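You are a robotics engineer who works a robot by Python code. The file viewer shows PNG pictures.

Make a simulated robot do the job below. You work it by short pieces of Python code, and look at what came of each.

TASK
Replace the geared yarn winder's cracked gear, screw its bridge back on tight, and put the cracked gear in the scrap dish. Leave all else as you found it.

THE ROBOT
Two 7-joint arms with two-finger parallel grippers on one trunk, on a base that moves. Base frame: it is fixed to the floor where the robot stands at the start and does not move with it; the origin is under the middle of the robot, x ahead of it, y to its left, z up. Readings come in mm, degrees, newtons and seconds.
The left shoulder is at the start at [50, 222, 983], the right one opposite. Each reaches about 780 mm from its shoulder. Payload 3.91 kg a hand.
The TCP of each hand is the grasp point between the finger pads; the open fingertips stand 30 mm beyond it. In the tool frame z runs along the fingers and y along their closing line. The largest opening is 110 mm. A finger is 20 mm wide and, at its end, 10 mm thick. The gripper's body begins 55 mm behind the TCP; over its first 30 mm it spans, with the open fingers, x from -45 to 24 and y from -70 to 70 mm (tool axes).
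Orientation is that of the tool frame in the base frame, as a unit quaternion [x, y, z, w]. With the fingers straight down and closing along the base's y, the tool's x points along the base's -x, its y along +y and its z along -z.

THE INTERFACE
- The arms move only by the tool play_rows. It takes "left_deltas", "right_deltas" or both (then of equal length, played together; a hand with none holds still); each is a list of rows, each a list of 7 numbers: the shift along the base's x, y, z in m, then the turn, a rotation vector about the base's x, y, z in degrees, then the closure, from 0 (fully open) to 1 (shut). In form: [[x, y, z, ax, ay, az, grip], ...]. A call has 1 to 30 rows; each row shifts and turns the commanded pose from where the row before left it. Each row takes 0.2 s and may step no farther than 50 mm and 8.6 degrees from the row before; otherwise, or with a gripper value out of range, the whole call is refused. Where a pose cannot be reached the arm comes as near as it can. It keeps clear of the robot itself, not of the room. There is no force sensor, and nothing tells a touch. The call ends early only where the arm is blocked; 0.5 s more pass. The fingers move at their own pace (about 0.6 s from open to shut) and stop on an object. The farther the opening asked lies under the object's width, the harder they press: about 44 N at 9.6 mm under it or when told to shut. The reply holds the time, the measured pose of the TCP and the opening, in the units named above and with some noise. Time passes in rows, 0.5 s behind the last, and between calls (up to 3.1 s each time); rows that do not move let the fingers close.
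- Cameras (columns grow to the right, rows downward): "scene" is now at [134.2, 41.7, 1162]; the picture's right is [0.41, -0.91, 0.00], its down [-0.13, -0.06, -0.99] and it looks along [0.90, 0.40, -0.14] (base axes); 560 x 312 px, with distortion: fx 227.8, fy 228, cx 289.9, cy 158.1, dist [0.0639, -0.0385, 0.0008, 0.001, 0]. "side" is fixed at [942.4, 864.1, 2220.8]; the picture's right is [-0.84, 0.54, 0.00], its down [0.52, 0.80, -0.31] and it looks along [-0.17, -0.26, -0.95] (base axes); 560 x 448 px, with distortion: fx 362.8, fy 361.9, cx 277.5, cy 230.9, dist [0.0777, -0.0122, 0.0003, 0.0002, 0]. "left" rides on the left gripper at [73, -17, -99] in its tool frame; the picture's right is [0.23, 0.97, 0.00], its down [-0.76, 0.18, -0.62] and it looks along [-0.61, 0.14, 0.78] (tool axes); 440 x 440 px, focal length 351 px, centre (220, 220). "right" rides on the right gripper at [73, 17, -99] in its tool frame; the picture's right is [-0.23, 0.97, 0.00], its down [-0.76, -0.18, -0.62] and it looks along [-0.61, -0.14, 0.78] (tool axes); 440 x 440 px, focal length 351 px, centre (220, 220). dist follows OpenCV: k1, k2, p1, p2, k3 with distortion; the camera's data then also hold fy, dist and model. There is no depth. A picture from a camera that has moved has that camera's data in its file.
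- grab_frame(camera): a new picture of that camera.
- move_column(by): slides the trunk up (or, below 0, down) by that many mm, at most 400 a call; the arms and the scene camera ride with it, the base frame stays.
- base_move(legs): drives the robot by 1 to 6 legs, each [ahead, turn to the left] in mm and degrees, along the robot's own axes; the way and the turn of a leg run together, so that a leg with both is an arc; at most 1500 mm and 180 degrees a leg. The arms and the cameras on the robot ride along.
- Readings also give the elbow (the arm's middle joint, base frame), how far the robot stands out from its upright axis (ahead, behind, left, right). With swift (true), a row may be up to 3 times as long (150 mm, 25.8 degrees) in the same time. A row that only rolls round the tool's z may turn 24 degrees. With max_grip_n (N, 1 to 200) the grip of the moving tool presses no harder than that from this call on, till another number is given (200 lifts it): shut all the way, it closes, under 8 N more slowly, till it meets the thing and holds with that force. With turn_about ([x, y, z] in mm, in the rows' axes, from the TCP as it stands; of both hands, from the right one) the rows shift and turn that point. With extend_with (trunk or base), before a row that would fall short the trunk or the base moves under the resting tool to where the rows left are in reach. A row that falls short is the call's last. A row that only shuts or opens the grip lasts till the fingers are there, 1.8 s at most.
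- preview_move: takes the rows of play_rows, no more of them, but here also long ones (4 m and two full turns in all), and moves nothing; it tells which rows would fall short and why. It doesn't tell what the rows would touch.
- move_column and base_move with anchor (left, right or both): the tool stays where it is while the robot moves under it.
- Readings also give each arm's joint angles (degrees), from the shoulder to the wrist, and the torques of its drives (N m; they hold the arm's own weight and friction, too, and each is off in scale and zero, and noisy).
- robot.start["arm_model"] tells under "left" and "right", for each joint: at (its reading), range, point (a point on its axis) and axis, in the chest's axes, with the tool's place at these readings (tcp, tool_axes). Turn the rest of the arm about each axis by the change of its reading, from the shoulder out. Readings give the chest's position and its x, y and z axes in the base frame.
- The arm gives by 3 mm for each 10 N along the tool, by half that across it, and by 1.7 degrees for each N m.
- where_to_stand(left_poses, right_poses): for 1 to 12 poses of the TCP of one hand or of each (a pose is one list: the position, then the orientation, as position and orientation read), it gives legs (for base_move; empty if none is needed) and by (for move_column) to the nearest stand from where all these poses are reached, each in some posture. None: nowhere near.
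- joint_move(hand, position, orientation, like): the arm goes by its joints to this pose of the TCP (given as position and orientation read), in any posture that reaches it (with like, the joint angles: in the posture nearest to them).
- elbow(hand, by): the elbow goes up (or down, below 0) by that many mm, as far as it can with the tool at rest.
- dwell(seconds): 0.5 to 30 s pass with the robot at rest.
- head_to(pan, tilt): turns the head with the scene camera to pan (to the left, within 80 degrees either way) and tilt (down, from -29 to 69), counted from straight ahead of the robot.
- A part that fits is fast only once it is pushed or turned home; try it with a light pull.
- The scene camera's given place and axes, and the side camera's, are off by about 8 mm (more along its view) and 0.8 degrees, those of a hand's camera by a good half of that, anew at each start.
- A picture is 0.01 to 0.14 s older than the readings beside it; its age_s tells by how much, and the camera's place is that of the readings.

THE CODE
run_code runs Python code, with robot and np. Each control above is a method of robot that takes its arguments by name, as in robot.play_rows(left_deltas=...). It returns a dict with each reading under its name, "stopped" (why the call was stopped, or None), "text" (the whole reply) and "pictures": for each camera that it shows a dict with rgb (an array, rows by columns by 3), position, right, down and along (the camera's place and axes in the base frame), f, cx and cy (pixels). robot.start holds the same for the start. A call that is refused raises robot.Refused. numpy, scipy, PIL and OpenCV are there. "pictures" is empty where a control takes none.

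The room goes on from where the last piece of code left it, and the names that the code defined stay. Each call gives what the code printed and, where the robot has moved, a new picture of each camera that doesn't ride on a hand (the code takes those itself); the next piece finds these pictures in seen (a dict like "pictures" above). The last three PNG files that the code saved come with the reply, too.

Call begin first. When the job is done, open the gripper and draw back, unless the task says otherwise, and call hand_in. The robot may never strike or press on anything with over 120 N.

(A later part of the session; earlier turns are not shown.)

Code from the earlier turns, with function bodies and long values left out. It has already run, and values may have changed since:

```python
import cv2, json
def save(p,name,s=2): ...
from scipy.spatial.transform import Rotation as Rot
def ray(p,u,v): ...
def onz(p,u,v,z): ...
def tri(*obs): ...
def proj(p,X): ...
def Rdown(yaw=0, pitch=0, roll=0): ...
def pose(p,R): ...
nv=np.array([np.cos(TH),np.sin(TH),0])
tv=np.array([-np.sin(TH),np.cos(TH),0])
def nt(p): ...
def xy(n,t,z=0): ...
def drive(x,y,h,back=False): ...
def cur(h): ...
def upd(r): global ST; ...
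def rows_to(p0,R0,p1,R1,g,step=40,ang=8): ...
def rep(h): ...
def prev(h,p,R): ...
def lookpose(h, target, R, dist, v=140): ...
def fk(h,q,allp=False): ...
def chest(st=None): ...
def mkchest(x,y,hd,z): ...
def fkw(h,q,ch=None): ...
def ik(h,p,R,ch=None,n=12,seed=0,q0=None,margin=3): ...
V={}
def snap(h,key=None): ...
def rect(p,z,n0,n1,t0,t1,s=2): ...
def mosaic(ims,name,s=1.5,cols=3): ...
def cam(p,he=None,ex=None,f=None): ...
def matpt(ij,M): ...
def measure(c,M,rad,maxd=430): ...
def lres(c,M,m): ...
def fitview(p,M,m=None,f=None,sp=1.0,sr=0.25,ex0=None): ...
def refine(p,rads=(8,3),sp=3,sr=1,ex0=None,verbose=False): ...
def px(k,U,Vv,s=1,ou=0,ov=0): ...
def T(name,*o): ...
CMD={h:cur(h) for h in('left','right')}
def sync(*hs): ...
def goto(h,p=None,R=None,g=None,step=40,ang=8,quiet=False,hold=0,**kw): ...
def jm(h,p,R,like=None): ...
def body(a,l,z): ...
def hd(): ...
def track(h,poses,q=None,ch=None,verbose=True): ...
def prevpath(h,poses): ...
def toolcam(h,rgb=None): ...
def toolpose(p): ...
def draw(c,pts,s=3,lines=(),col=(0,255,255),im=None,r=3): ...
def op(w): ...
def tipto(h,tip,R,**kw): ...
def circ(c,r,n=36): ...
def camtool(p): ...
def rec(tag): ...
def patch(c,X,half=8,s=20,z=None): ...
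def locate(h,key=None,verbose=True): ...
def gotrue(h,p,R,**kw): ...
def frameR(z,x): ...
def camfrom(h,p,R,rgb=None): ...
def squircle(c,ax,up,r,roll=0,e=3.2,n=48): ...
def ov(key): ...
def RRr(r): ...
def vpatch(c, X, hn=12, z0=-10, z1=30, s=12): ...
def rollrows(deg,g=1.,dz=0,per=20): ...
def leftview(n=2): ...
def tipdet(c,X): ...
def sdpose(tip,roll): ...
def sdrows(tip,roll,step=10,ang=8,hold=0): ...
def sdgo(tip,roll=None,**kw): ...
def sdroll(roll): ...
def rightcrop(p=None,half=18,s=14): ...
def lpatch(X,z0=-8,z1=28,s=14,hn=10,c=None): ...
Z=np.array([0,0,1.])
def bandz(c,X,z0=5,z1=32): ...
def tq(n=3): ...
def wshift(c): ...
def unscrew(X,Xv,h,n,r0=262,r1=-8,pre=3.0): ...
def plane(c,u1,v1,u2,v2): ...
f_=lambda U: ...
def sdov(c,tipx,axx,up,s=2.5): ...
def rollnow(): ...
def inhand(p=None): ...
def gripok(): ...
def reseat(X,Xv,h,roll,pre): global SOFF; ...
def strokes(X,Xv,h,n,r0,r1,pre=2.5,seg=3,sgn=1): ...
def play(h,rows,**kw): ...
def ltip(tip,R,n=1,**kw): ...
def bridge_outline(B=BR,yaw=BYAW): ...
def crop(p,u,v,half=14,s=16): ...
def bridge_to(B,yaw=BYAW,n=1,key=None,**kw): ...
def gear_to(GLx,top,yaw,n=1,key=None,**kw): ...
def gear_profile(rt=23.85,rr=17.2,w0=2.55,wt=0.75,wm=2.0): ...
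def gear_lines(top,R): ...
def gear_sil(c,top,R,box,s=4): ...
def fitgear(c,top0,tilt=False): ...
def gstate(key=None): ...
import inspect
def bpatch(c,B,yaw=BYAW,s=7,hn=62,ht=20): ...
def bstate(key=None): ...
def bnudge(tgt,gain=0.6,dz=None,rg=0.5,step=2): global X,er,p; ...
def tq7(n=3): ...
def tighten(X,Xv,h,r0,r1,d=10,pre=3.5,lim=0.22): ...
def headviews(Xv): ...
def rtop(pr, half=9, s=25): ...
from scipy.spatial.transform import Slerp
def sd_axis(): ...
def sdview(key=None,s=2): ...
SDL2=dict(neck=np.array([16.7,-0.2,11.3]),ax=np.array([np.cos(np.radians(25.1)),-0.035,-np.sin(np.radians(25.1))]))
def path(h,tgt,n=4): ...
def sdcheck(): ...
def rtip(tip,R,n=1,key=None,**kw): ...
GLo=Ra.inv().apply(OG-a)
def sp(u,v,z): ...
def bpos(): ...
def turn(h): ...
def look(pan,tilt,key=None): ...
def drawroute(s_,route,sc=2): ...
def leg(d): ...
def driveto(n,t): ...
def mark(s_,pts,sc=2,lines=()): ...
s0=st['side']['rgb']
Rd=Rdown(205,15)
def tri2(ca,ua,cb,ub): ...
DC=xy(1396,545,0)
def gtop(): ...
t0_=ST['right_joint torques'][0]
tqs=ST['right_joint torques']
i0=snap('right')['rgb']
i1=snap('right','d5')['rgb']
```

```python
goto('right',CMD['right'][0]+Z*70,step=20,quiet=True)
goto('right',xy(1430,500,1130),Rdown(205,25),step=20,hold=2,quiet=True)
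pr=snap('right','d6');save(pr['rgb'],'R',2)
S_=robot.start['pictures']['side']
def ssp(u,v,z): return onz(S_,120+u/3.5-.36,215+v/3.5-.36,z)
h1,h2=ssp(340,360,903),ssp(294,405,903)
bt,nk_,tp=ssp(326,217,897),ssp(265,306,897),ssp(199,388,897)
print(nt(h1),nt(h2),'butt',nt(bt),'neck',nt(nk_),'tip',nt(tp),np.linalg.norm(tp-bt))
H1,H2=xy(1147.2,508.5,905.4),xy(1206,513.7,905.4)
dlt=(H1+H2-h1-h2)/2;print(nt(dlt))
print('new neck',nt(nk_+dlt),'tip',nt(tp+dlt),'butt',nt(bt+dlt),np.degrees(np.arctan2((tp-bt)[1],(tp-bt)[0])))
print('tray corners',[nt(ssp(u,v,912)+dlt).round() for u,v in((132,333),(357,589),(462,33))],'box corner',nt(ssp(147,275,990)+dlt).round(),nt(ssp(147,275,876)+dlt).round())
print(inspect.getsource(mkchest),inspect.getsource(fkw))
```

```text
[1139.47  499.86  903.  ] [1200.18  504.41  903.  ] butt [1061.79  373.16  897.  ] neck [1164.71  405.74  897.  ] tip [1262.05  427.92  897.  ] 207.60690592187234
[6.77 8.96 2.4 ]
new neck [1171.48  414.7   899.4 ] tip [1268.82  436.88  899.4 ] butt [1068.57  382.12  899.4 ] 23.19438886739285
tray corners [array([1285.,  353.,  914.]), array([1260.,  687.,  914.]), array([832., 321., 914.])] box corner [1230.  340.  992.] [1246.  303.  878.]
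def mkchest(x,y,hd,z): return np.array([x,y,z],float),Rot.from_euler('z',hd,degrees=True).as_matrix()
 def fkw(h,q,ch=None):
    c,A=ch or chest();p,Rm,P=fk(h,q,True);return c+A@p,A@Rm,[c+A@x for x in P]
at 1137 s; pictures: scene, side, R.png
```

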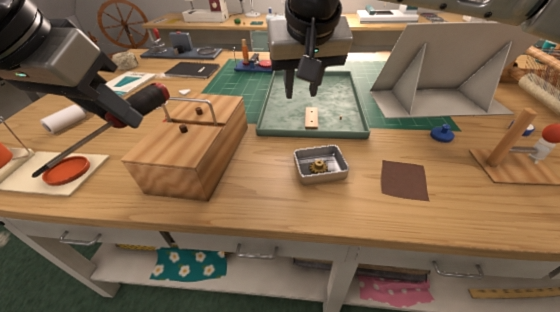

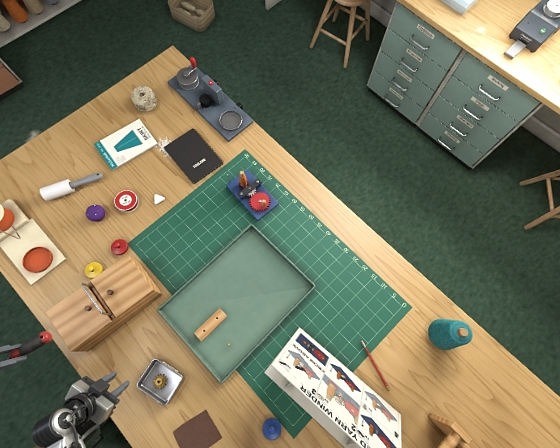

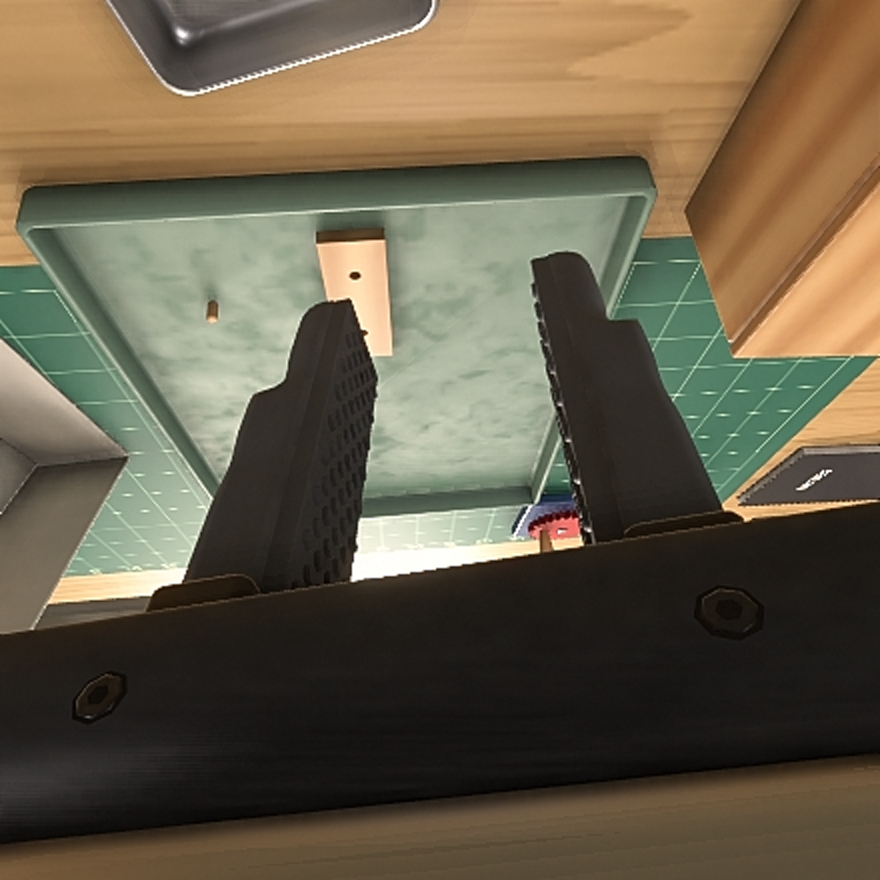

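```python
c=cam(V['d6'])
bb=onz(c,343,106,878);print('box foot',nt(bb))
for z_ in(970,985,1000): print('box top',nt(onz(c,366.5,178,z_)))
print('tray corner',nt(onz(c,327,97,912)),nt(onz(c,10,114,912)))
YS=20.5;axT=np.array([np.cos(np.radians(YS)),np.sin(np.radians(YS)),0])
RS=Rdown(YS+180,25)
NK=xy(1160,416,899)
pS=NK-RS.apply(SDL2['neck']);print(nt(pS),nt(RS.apply(SDL2['ax'])))
X0,Y0,_=ST['robot x, y, heading']
for hh in(150,135):
  for dn in(0,-40):
    P_=np.array([X0,Y0,0])+nv*dn
    ch=mkchest(P_[0],P_[1],hh,1187);print(hh,dn)
    cs_,sn_=np.cos(np.radians(hh)),np.sin(np.radians(hh))
    p0=np.array([P_[0]+cs_*400-sn_*240,P_[1]+sn_*400+cs_*240,1150]);R0=Rdown(hh-15,25)
    sl=Slerp([0,1],Rot.concatenate([R0,RS]));p1=pS+Z*190+nv*40
    track('left',[(p0+(p1-p0)*u,sl(u)) for u in(.25,.5,.75,1)]+[(pS+Z*90,RS),(pS,RS)],ch=ch)
```

```text
box foot [1228.27  306.45  878.  ]
box top [1204.98  290.84  970.  ]
box top [1227.78  306.61  985.  ]
box top [1250.58  322.39 1000.  ]
tray corner [1274.68  353.33  912.  ] [1247.86  681.27  912.  ]
[1149.93  413.54  916.3 ] [0.97 0.25 0.  ]
150 0
[1411.  559. 1139.] [ 131.   73. -111.  118.   91.  -83.   44.] elbow [1536.  235. 1249.]
[1338.  510. 1128.] [ 129.   76. -113.  106.   85.  -84.   47.] elbow [1537.  230. 1239.]
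[1264.  462. 1117.] [ 125.   73. -115.   90.   81.  -83.   49.] elbow [1530.  241. 1240.]
[1190.  414. 1106.] [ 119.   65. -116.   66.   81.  -79.   50.] elbow [1510.  277. 1247.]
[1150.  414. 1006.] [ 104.   59. -119.   52.   89.  -63.   46.] elbow [1490.  315. 1218.]
[1150.  414.  916.] [  90.   56. -117.   47.   90.  -52.   47.] elbow [1484.  330. 1177.]
150 -40
[1381.  559. 1139.] [ 132.   74. -112.  120.   91.  -84.   46.] elbow [1497.  234. 1249.]
[1318.  510. 1128.] [ 130.   77. -113.  111.   85.  -86.   50.] elbow [1502.  223. 1235.]
[1254.  462. 1117.] [ 127.   77. -115.   98.   80.  -86.   53.] elbow [1499.  226. 1233.]
[1190.  414. 1106.] [ 123.   72. -116.   80.   78.  -83.   57.] elbow [1486.  246. 1239.]
[1150.  414. 1006.] [ 108.   67. -118.   69.   80.  -66.   56.] elbow [1467.  273. 1218.]
[1150.  414.  916.] [  95.   65. -119.   66.   80.  -54.   60.] elbow [1458.  288. 1189.]
135 0
[1434.  647. 1139.] [ 137.   83. -112.  124.   90.  -90.   45.] elbow [1481.  314. 1221.]
[1353.  569. 1128.] [ 138.   94. -112.  116.   80.  -97.   45.] elbow [1500.  281. 1181.]
[1271.  491. 1117.] [ 128.   97. -104.  101.   71.  -97.   45.] elbow [1509.  269. 1173.]
[1190.  414. 1106.] [ 123.   93. -103.   77.   65.  -92.   46.] elbow [1498.  283. 1187.]
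[1150.  414. 1006.] [ 109.   88. -112.   66.   74.  -70.   47.] elbow [1486.  302. 1189.]
[1150.  414.  916.] [  93.   84. -115.   62.   81.  -53.   51.] elbow [1477.  317. 1181.]
135 -40
[1404.  647. 1139.] [ 138.   83. -113.  126.   91.  -90.   47.] elbow [1442.  314. 1222.]
[1333.  569. 1128.] [ 139.   95. -112.  120.   81.  -99.   48.] elbow [1462.  278. 1177.]
[1261.  491. 1117.] [117. 100. -93. 108.  73. -98.  49.] elbow [1480.  257. 1172.]
[1190.  414. 1106.] [112.  99. -91.  90.  66. -96.  51.] elbow [1477.  259. 1177.]
[1150.  414. 1006.] [ 100.   96. -100.   80.   69.  -74.   53.] elbow [1468.  270. 1182.]
[1150.  414.  916.] [  87.   92. -106.   77.   72.  -56.   60.] elbow [1458.  283. 1181.]
at 1137 s; pictures: none, as the robot has not moved
```

```python
H=hd()
goto('right',body(380,-170,1170),Rdown(H,15),g=0.3,step=25,quiet=True)
turn(150);sdcheck()
upd(robot.head_to(pan=45,tilt=35))
p1=pS+Z*190+nv*40
prevpath('left',[(p1,RS),(pS+Z*90,RS),(pS,RS)])
ps_=path('left',(p1,RS),4)
for p_,R_ in ps_:
    goto('left',p_,R_,step=20,ang=4,quiet=True);print(nt(np.array(ST['left_elbow'])).round())
goto('left',hold=2)
pl=sdcheck();V['t_0']=pl;save(pl['rgb'],'L',2)
```

```text
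turn None (array([1951.,  550.]), 149.8)
sd shift 0 0 0.94 25.4
5 every row is in reach
[1534.  232. 1247.]
[1537.  228. 1239.]
[1529.  238. 1243.]
[1508.  275. 1246.]
left p [1123.6  575.3 1105.7] nt [1192.01  415.41 1105.7 ] z [-0.4  -0.15 -0.91] y [ 0.35 -0.94  0.  ] open 25.4 q [120.3, 66.6, -117.3, 68.4, 81.0, -79.1, 51.0]
   err [ 1.8  2.1 -0.6] [-0.14  0.08 -0.3 ]
sd shift 0 0 0.81 25.4
at 1151 s; pictures: scene, side, L.png
```

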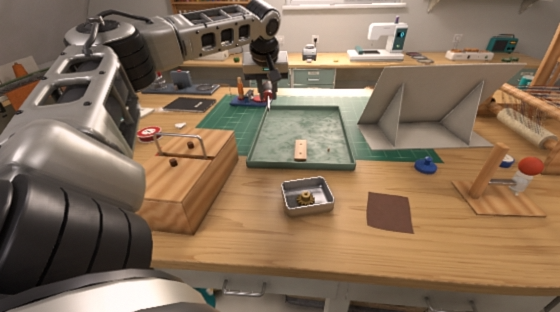

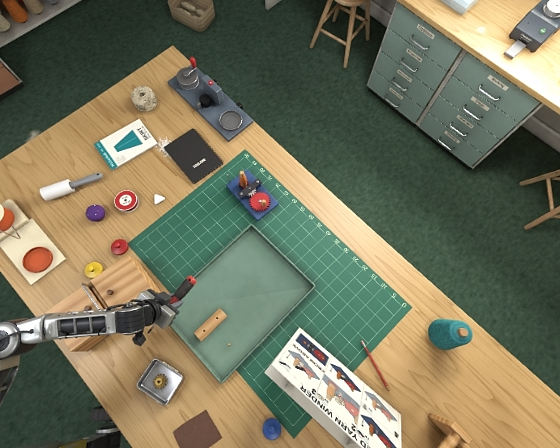

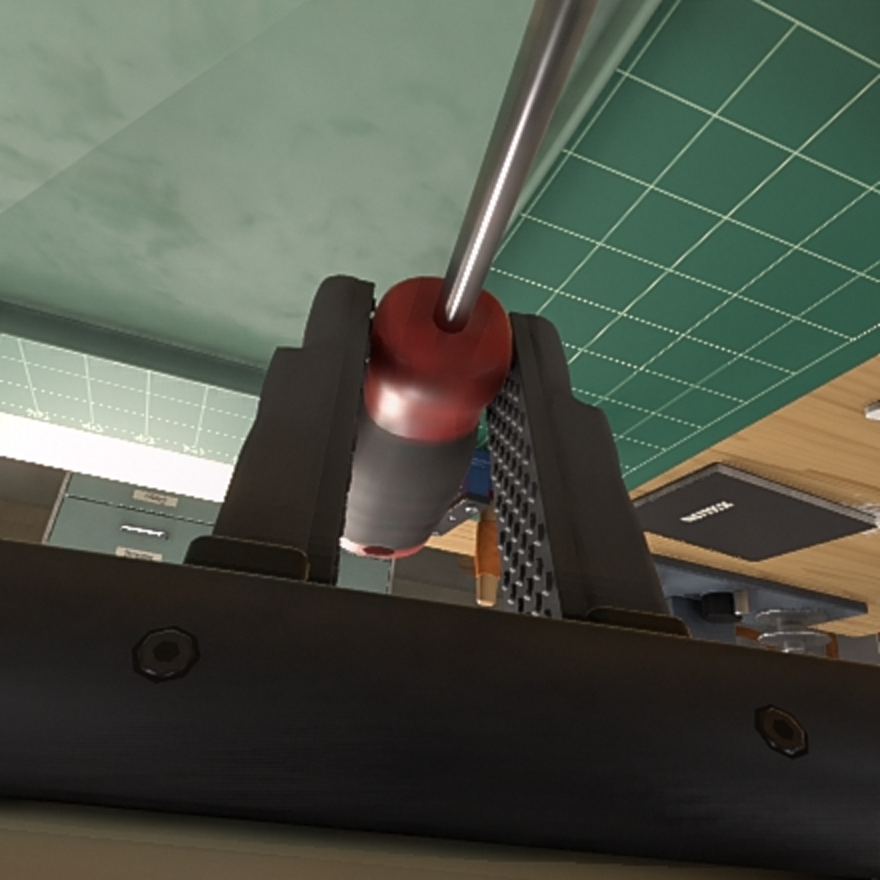

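```python
NK=xy(1148,415,899);pS=NK-RS.apply(SDL2['neck'])
goto('left',pS+Z*130,RS,step=15,quiet=True)
goto('left',pS+Z*60,RS,step=12,hold=2)
pl=snap('left','t_1');ok=refine(pl,sp=10,sr=1.0)
if ok is not None:
    a,Ra=toolpose(pl);print('true-measured',nt(a-pl['tp']),(Ra*pl['tR'].inv()).as_rotvec(degrees=True),pl['nres'])
save(pl['rgb'],'L',1.6)
sn=robot.grab_frame(camera='side')['pictures']['side']['rgb']
save(np.hstack([s0[235:385,120:270],sn[235:385,120:270]]),'M',4.5)
sc=robot.grab_frame(camera='scene')['pictures']['scene'];save(sc['rgb'][70:200,190:370],'R',5)
```

```text
left p [1069.8  562.4  976.6] nt [1136.95  410.02  976.6 ] z [-0.4  -0.15 -0.91] y [ 0.35 -0.94  0.  ] open 25.4 q [99.5, 56.7, -121.0, 46.6, 92.5, -58.0, 43.6]
   err [-0.63 -2.63  0.3 ] [-0.11  0.09 -0.19]
true-measured [0.23 8.81 0.67] [-0.19 -0.57  0.22] (92, 0.12)
at 1155 s; pictures: scene, side, L.png, M.png, R.png
```

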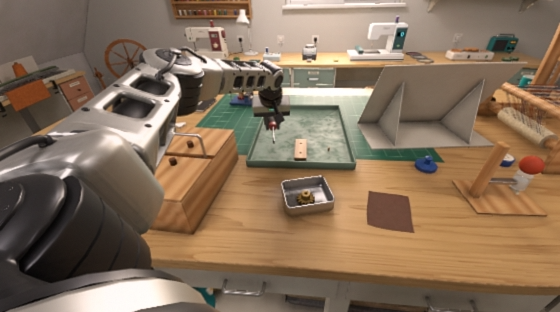

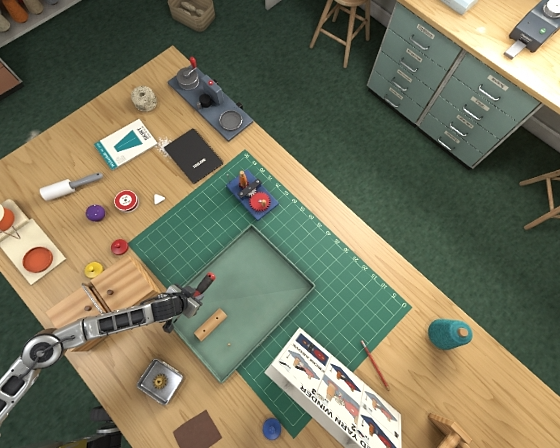

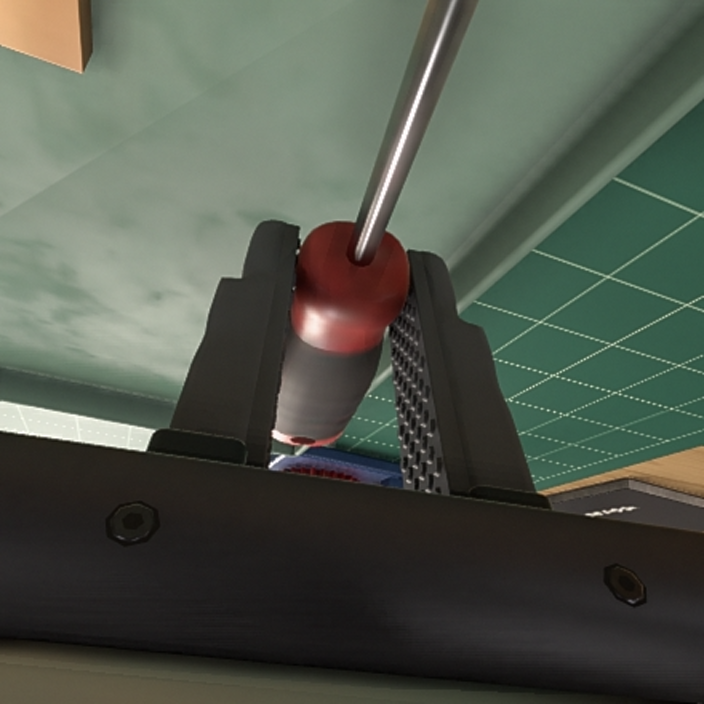

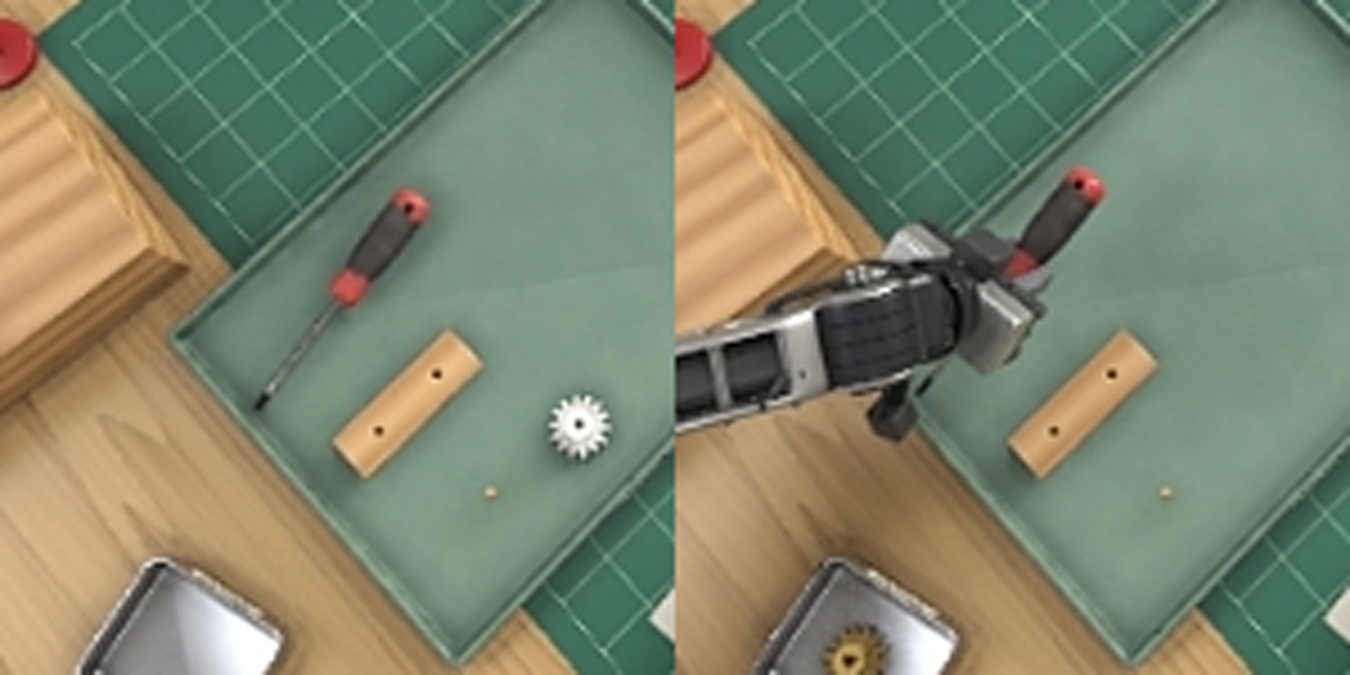

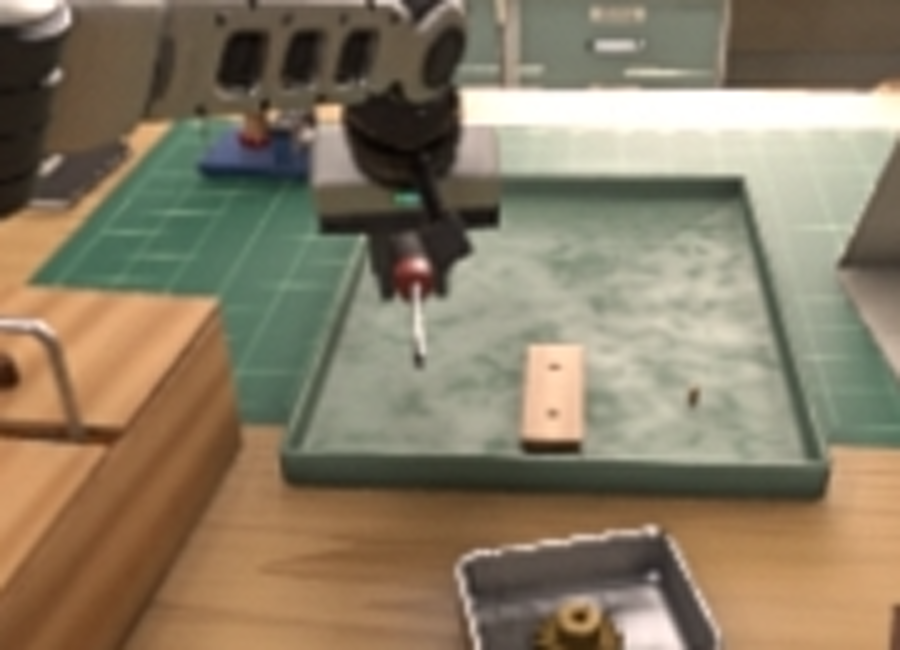

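```python
pS2=pS-7*tv
goto('left',pS2+Z*25,RS,step=8,hold=1,quiet=True)
goto('left',pS2+Z*9,RS,step=4,hold=2,quiet=True)
def neckz():
    a,Ra=cur('left');return round(float((a+Ra.apply(SDL2['neck']))[2]),1)
t0_=ST['left_joint torques'];print(neckz(),t0_)
for i in range(7):
    goto('left',CMD['left'][0]-Z*2,step=1,hold=1,quiet=True)
    tqs=ST['left_joint torques'];print(neckz(),round((cur('left')[0]-CMD['left'][0])[2],1),tqs,ST['left_opening'])
    if tqs[0]<t0_[0]-2.6: break
pl=sdcheck();save(pl['rgb'],'L',1.6)
sc=robot.grab_frame(camera='scene')['pictures']['scene'];save(sc['rgb'][70:200,190:370],'R',5)
```

```text
907.3 [19.29, -0.53, 3.87, -3.2, -0.35, 0.25, 0.0]
905.5 -0.5 [17.94, -0.45, 3.71, -3.16, -0.29, 0.34, -0.04] 25.4
903.2 -0.8 [18.25, 0.21, 3.71, -3.06, -0.26, 0.31, -0.05] 25.4
901.8 -0.2 [19.23, 0.19, 3.36, -2.83, -0.36, 0.34, -0.01] 25.4
901.6 1.6 [16.22, 0.85, 3.18, -2.95, -0.35, 0.21, -0.04] 25.4
sd shift 1 0 0.83 25.4
at 1161 s; pictures: scene, side, L.png, R.png
```

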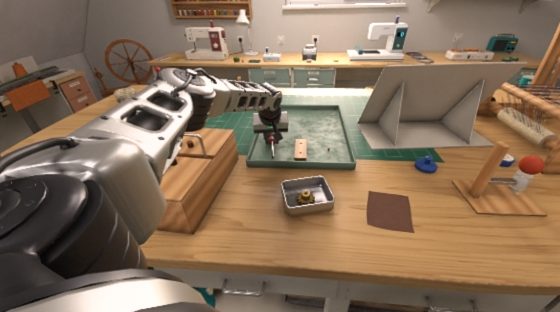

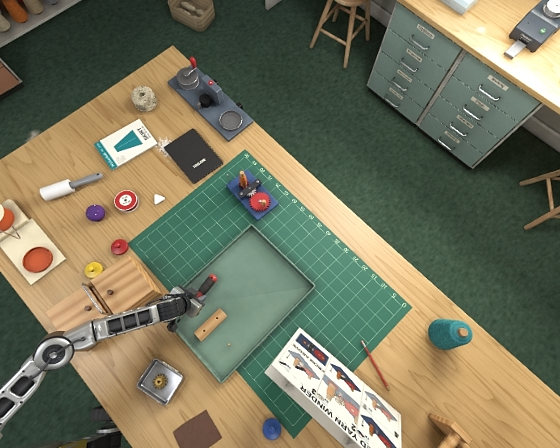

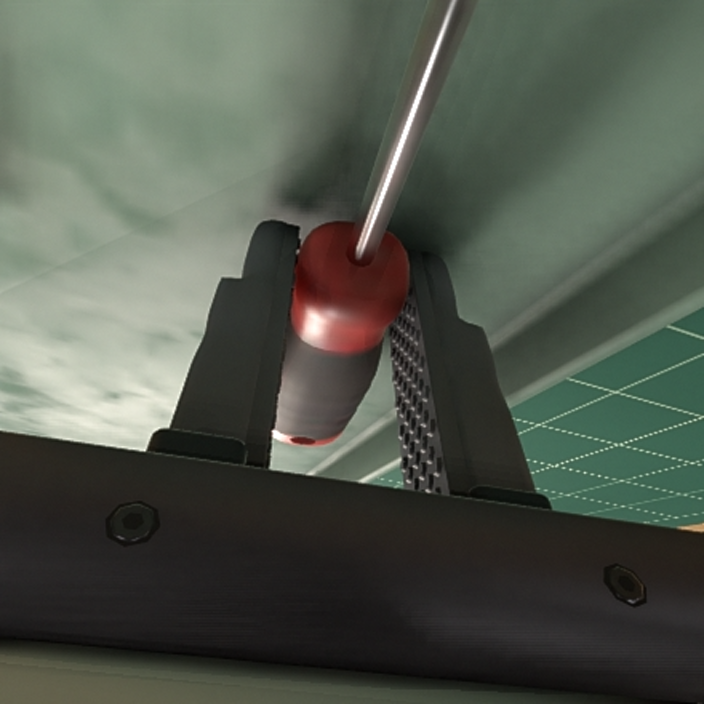

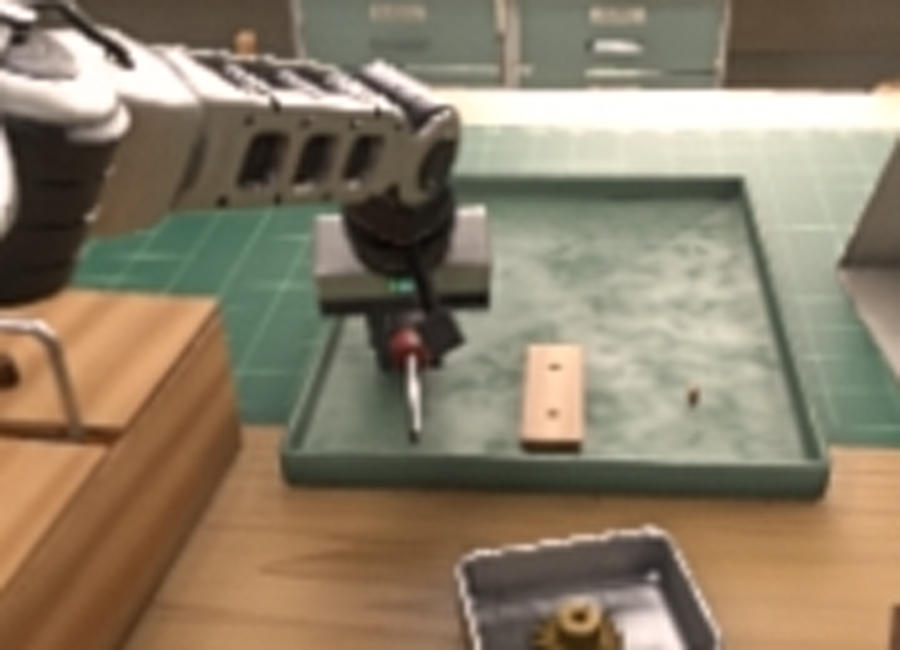

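```python
goto('left',CMD['left'][0]+Z*1.3,step=1,hold=1,quiet=True)
goto('left',g=op(29.5),hold=5,quiet=True);i0=snap('left')['rgb']
goto('left',g=op(40),hold=4,quiet=True);i1=snap('left')['rgb']
goto('left',CMD['left'][0]+Z*30,step=5,quiet=True)
goto('left',CMD['left'][0]+Z*90+axT*35,step=15,hold=2)
i2=snap('left','t_2')['rgb'];save(np.hstack([i0,i1,i2]),'L',1.1)
```

```text
left p [1105.3  566.6 1039.4] nt [1172.69  409.31 1039.4 ] z [-0.4  -0.15 -0.9 ] y [ 0.35 -0.94  0.  ] open 40.3 q [111.5, 65.2, -119.7, 63.5, 83.1, -68.3, 50.6]
   err [ 1.12 -3.76  0.8 ] [-0.13  0.2  -0.19]
at 1168 s; pictures: scene, side, L.png
```

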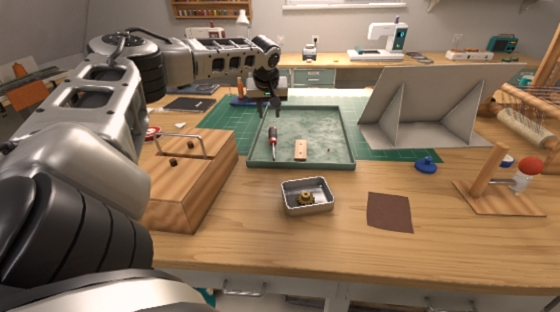

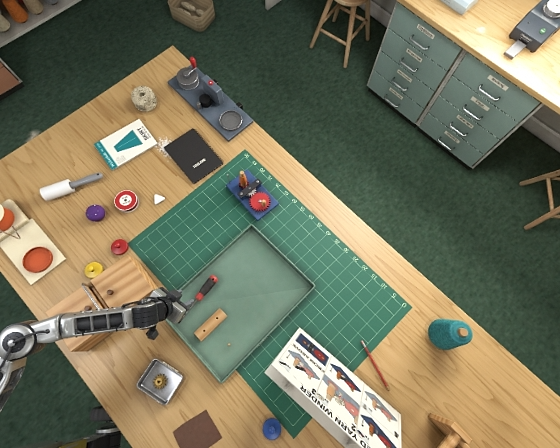

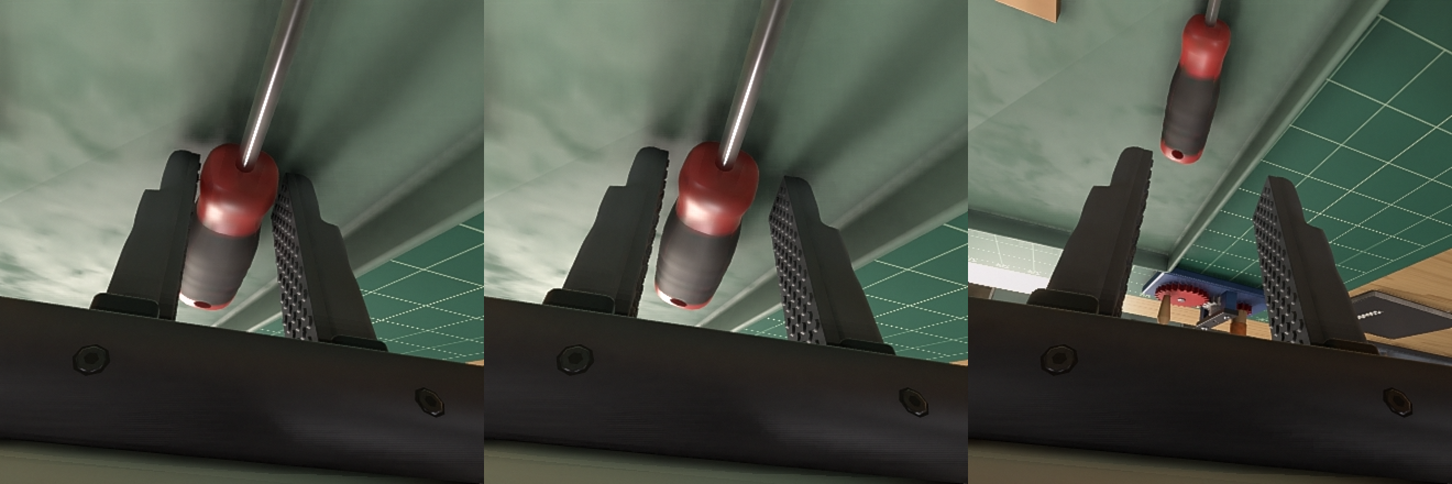

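```python
goto('left',CMD['left'][0]+Z*80+nv*25,step=20,quiet=True)
H=hd()
for p_,R_ in path('left',(body(370,220,1180),Rdown(H,20)),3): goto('left',p_,R_,g=0,step=25,ang=5,quiet=True)
goto('right',g=0,hold=3,quiet=True)
upd(robot.dwell(seconds=10))
sn=np.mean([robot.grab_frame(camera='side')['pictures']['side']['rgb'].astype(float) for _ in range(4)],0).astype(np.uint8)
save(np.hstack([s0[215:415,120:330],sn[215:415,120:330]]),'M',3.5)
d=np.abs(cv2.GaussianBlur(sn,(0,0),0.8).astype(float)-cv2.GaussianBlur(s0,(0,0),0.8)).max(2)
save(np.hstack([s0,np.dstack([np.clip(d*4,0,255)]*3).astype(np.uint8)]),'L',1.4)
save(np.hstack([s0[160:230,215:290],sn[160:230,215:290]]),'R',9)
```

```text
at 1186 s; pictures: scene, side, M.png, L.png, R.png
```

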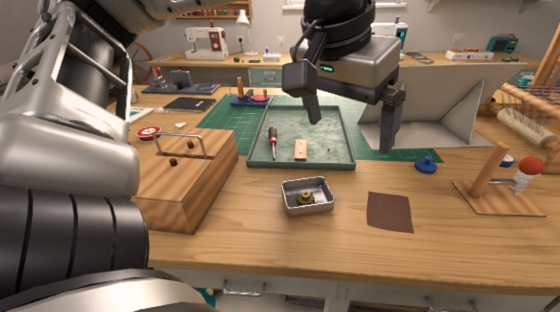

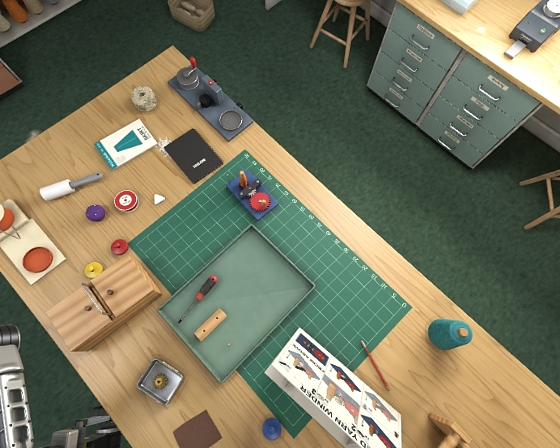

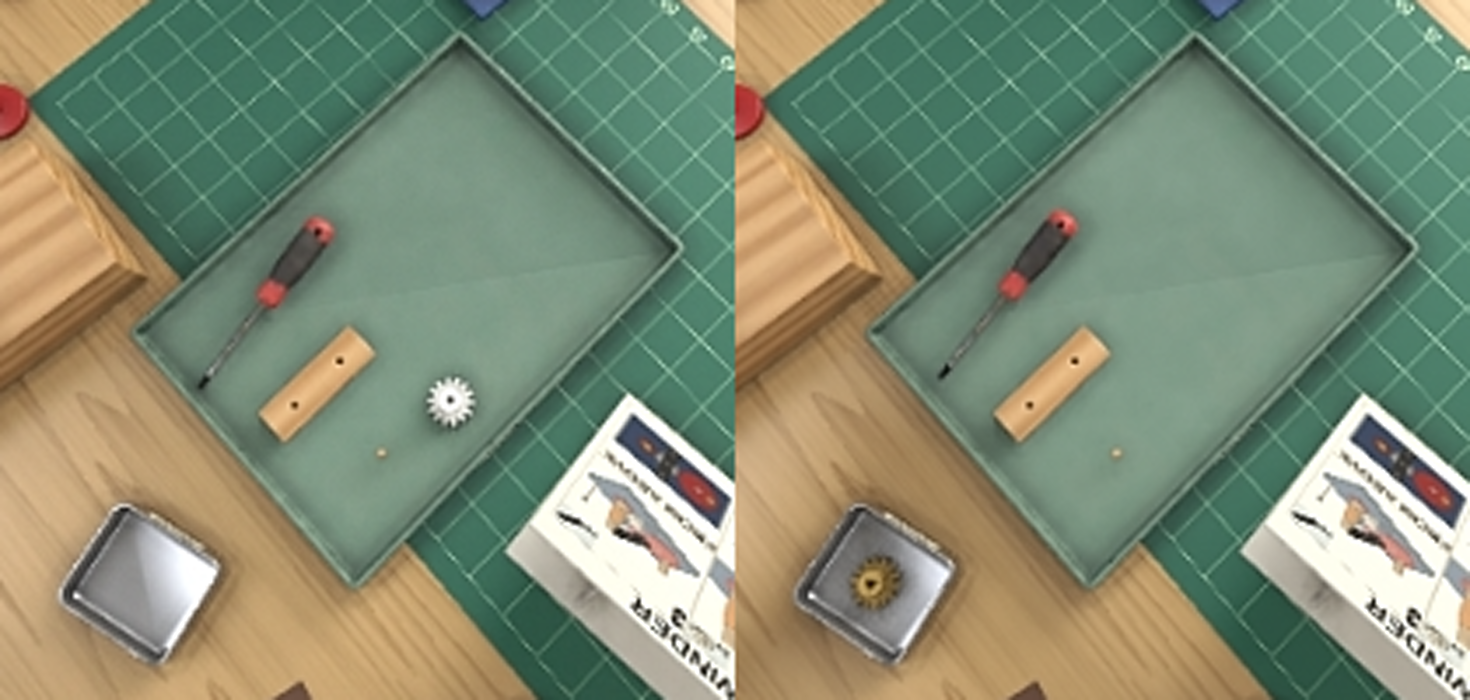

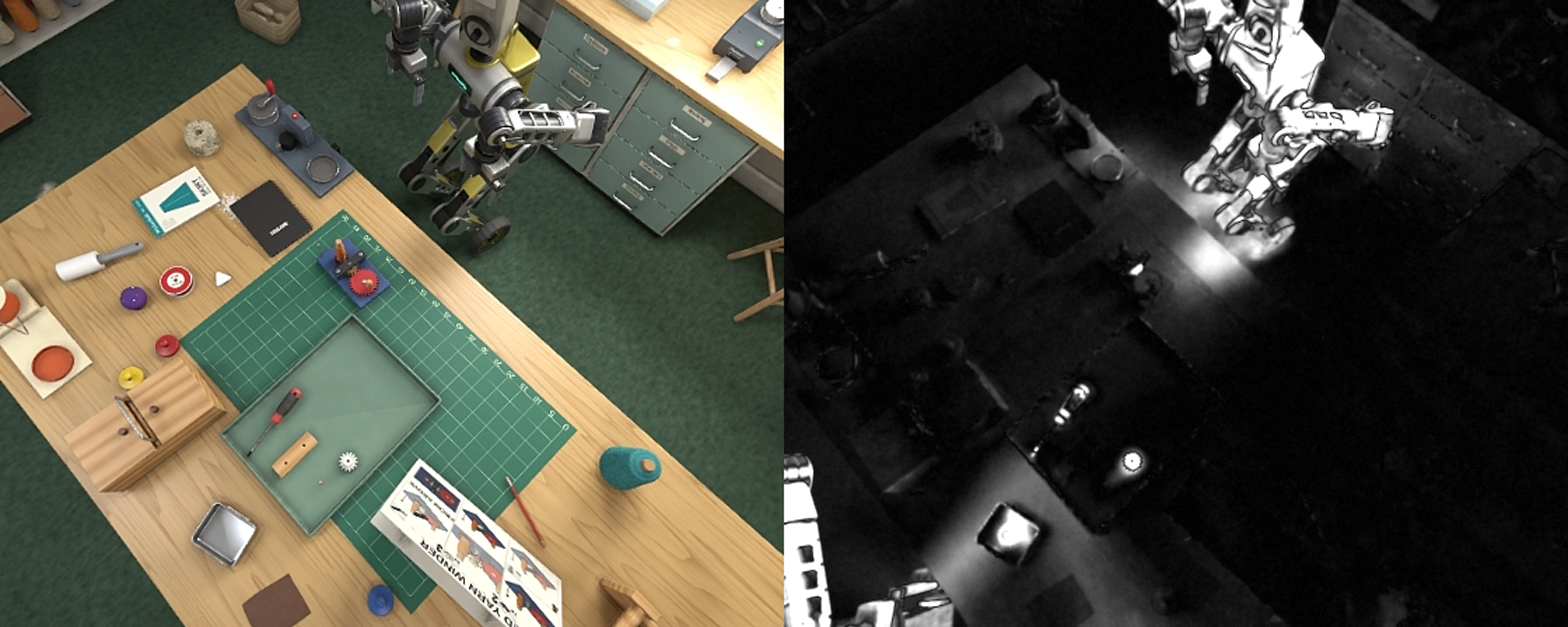

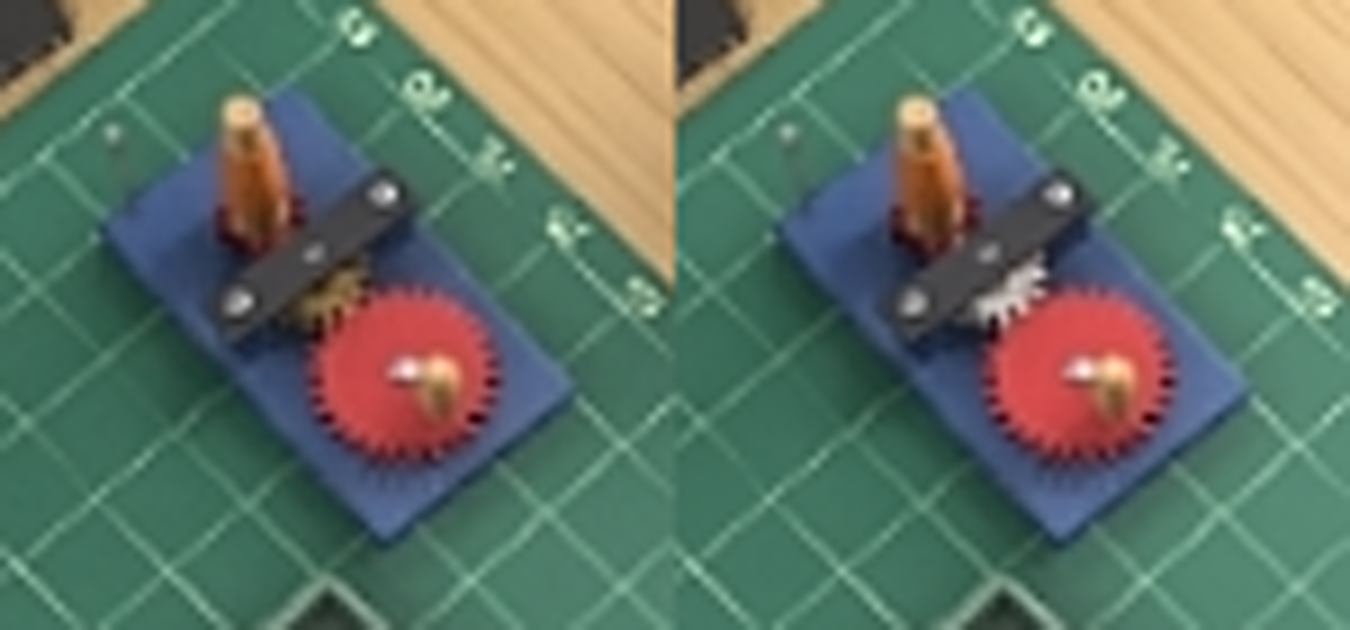

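Request:
hand_in()

```text
Handed in.
```

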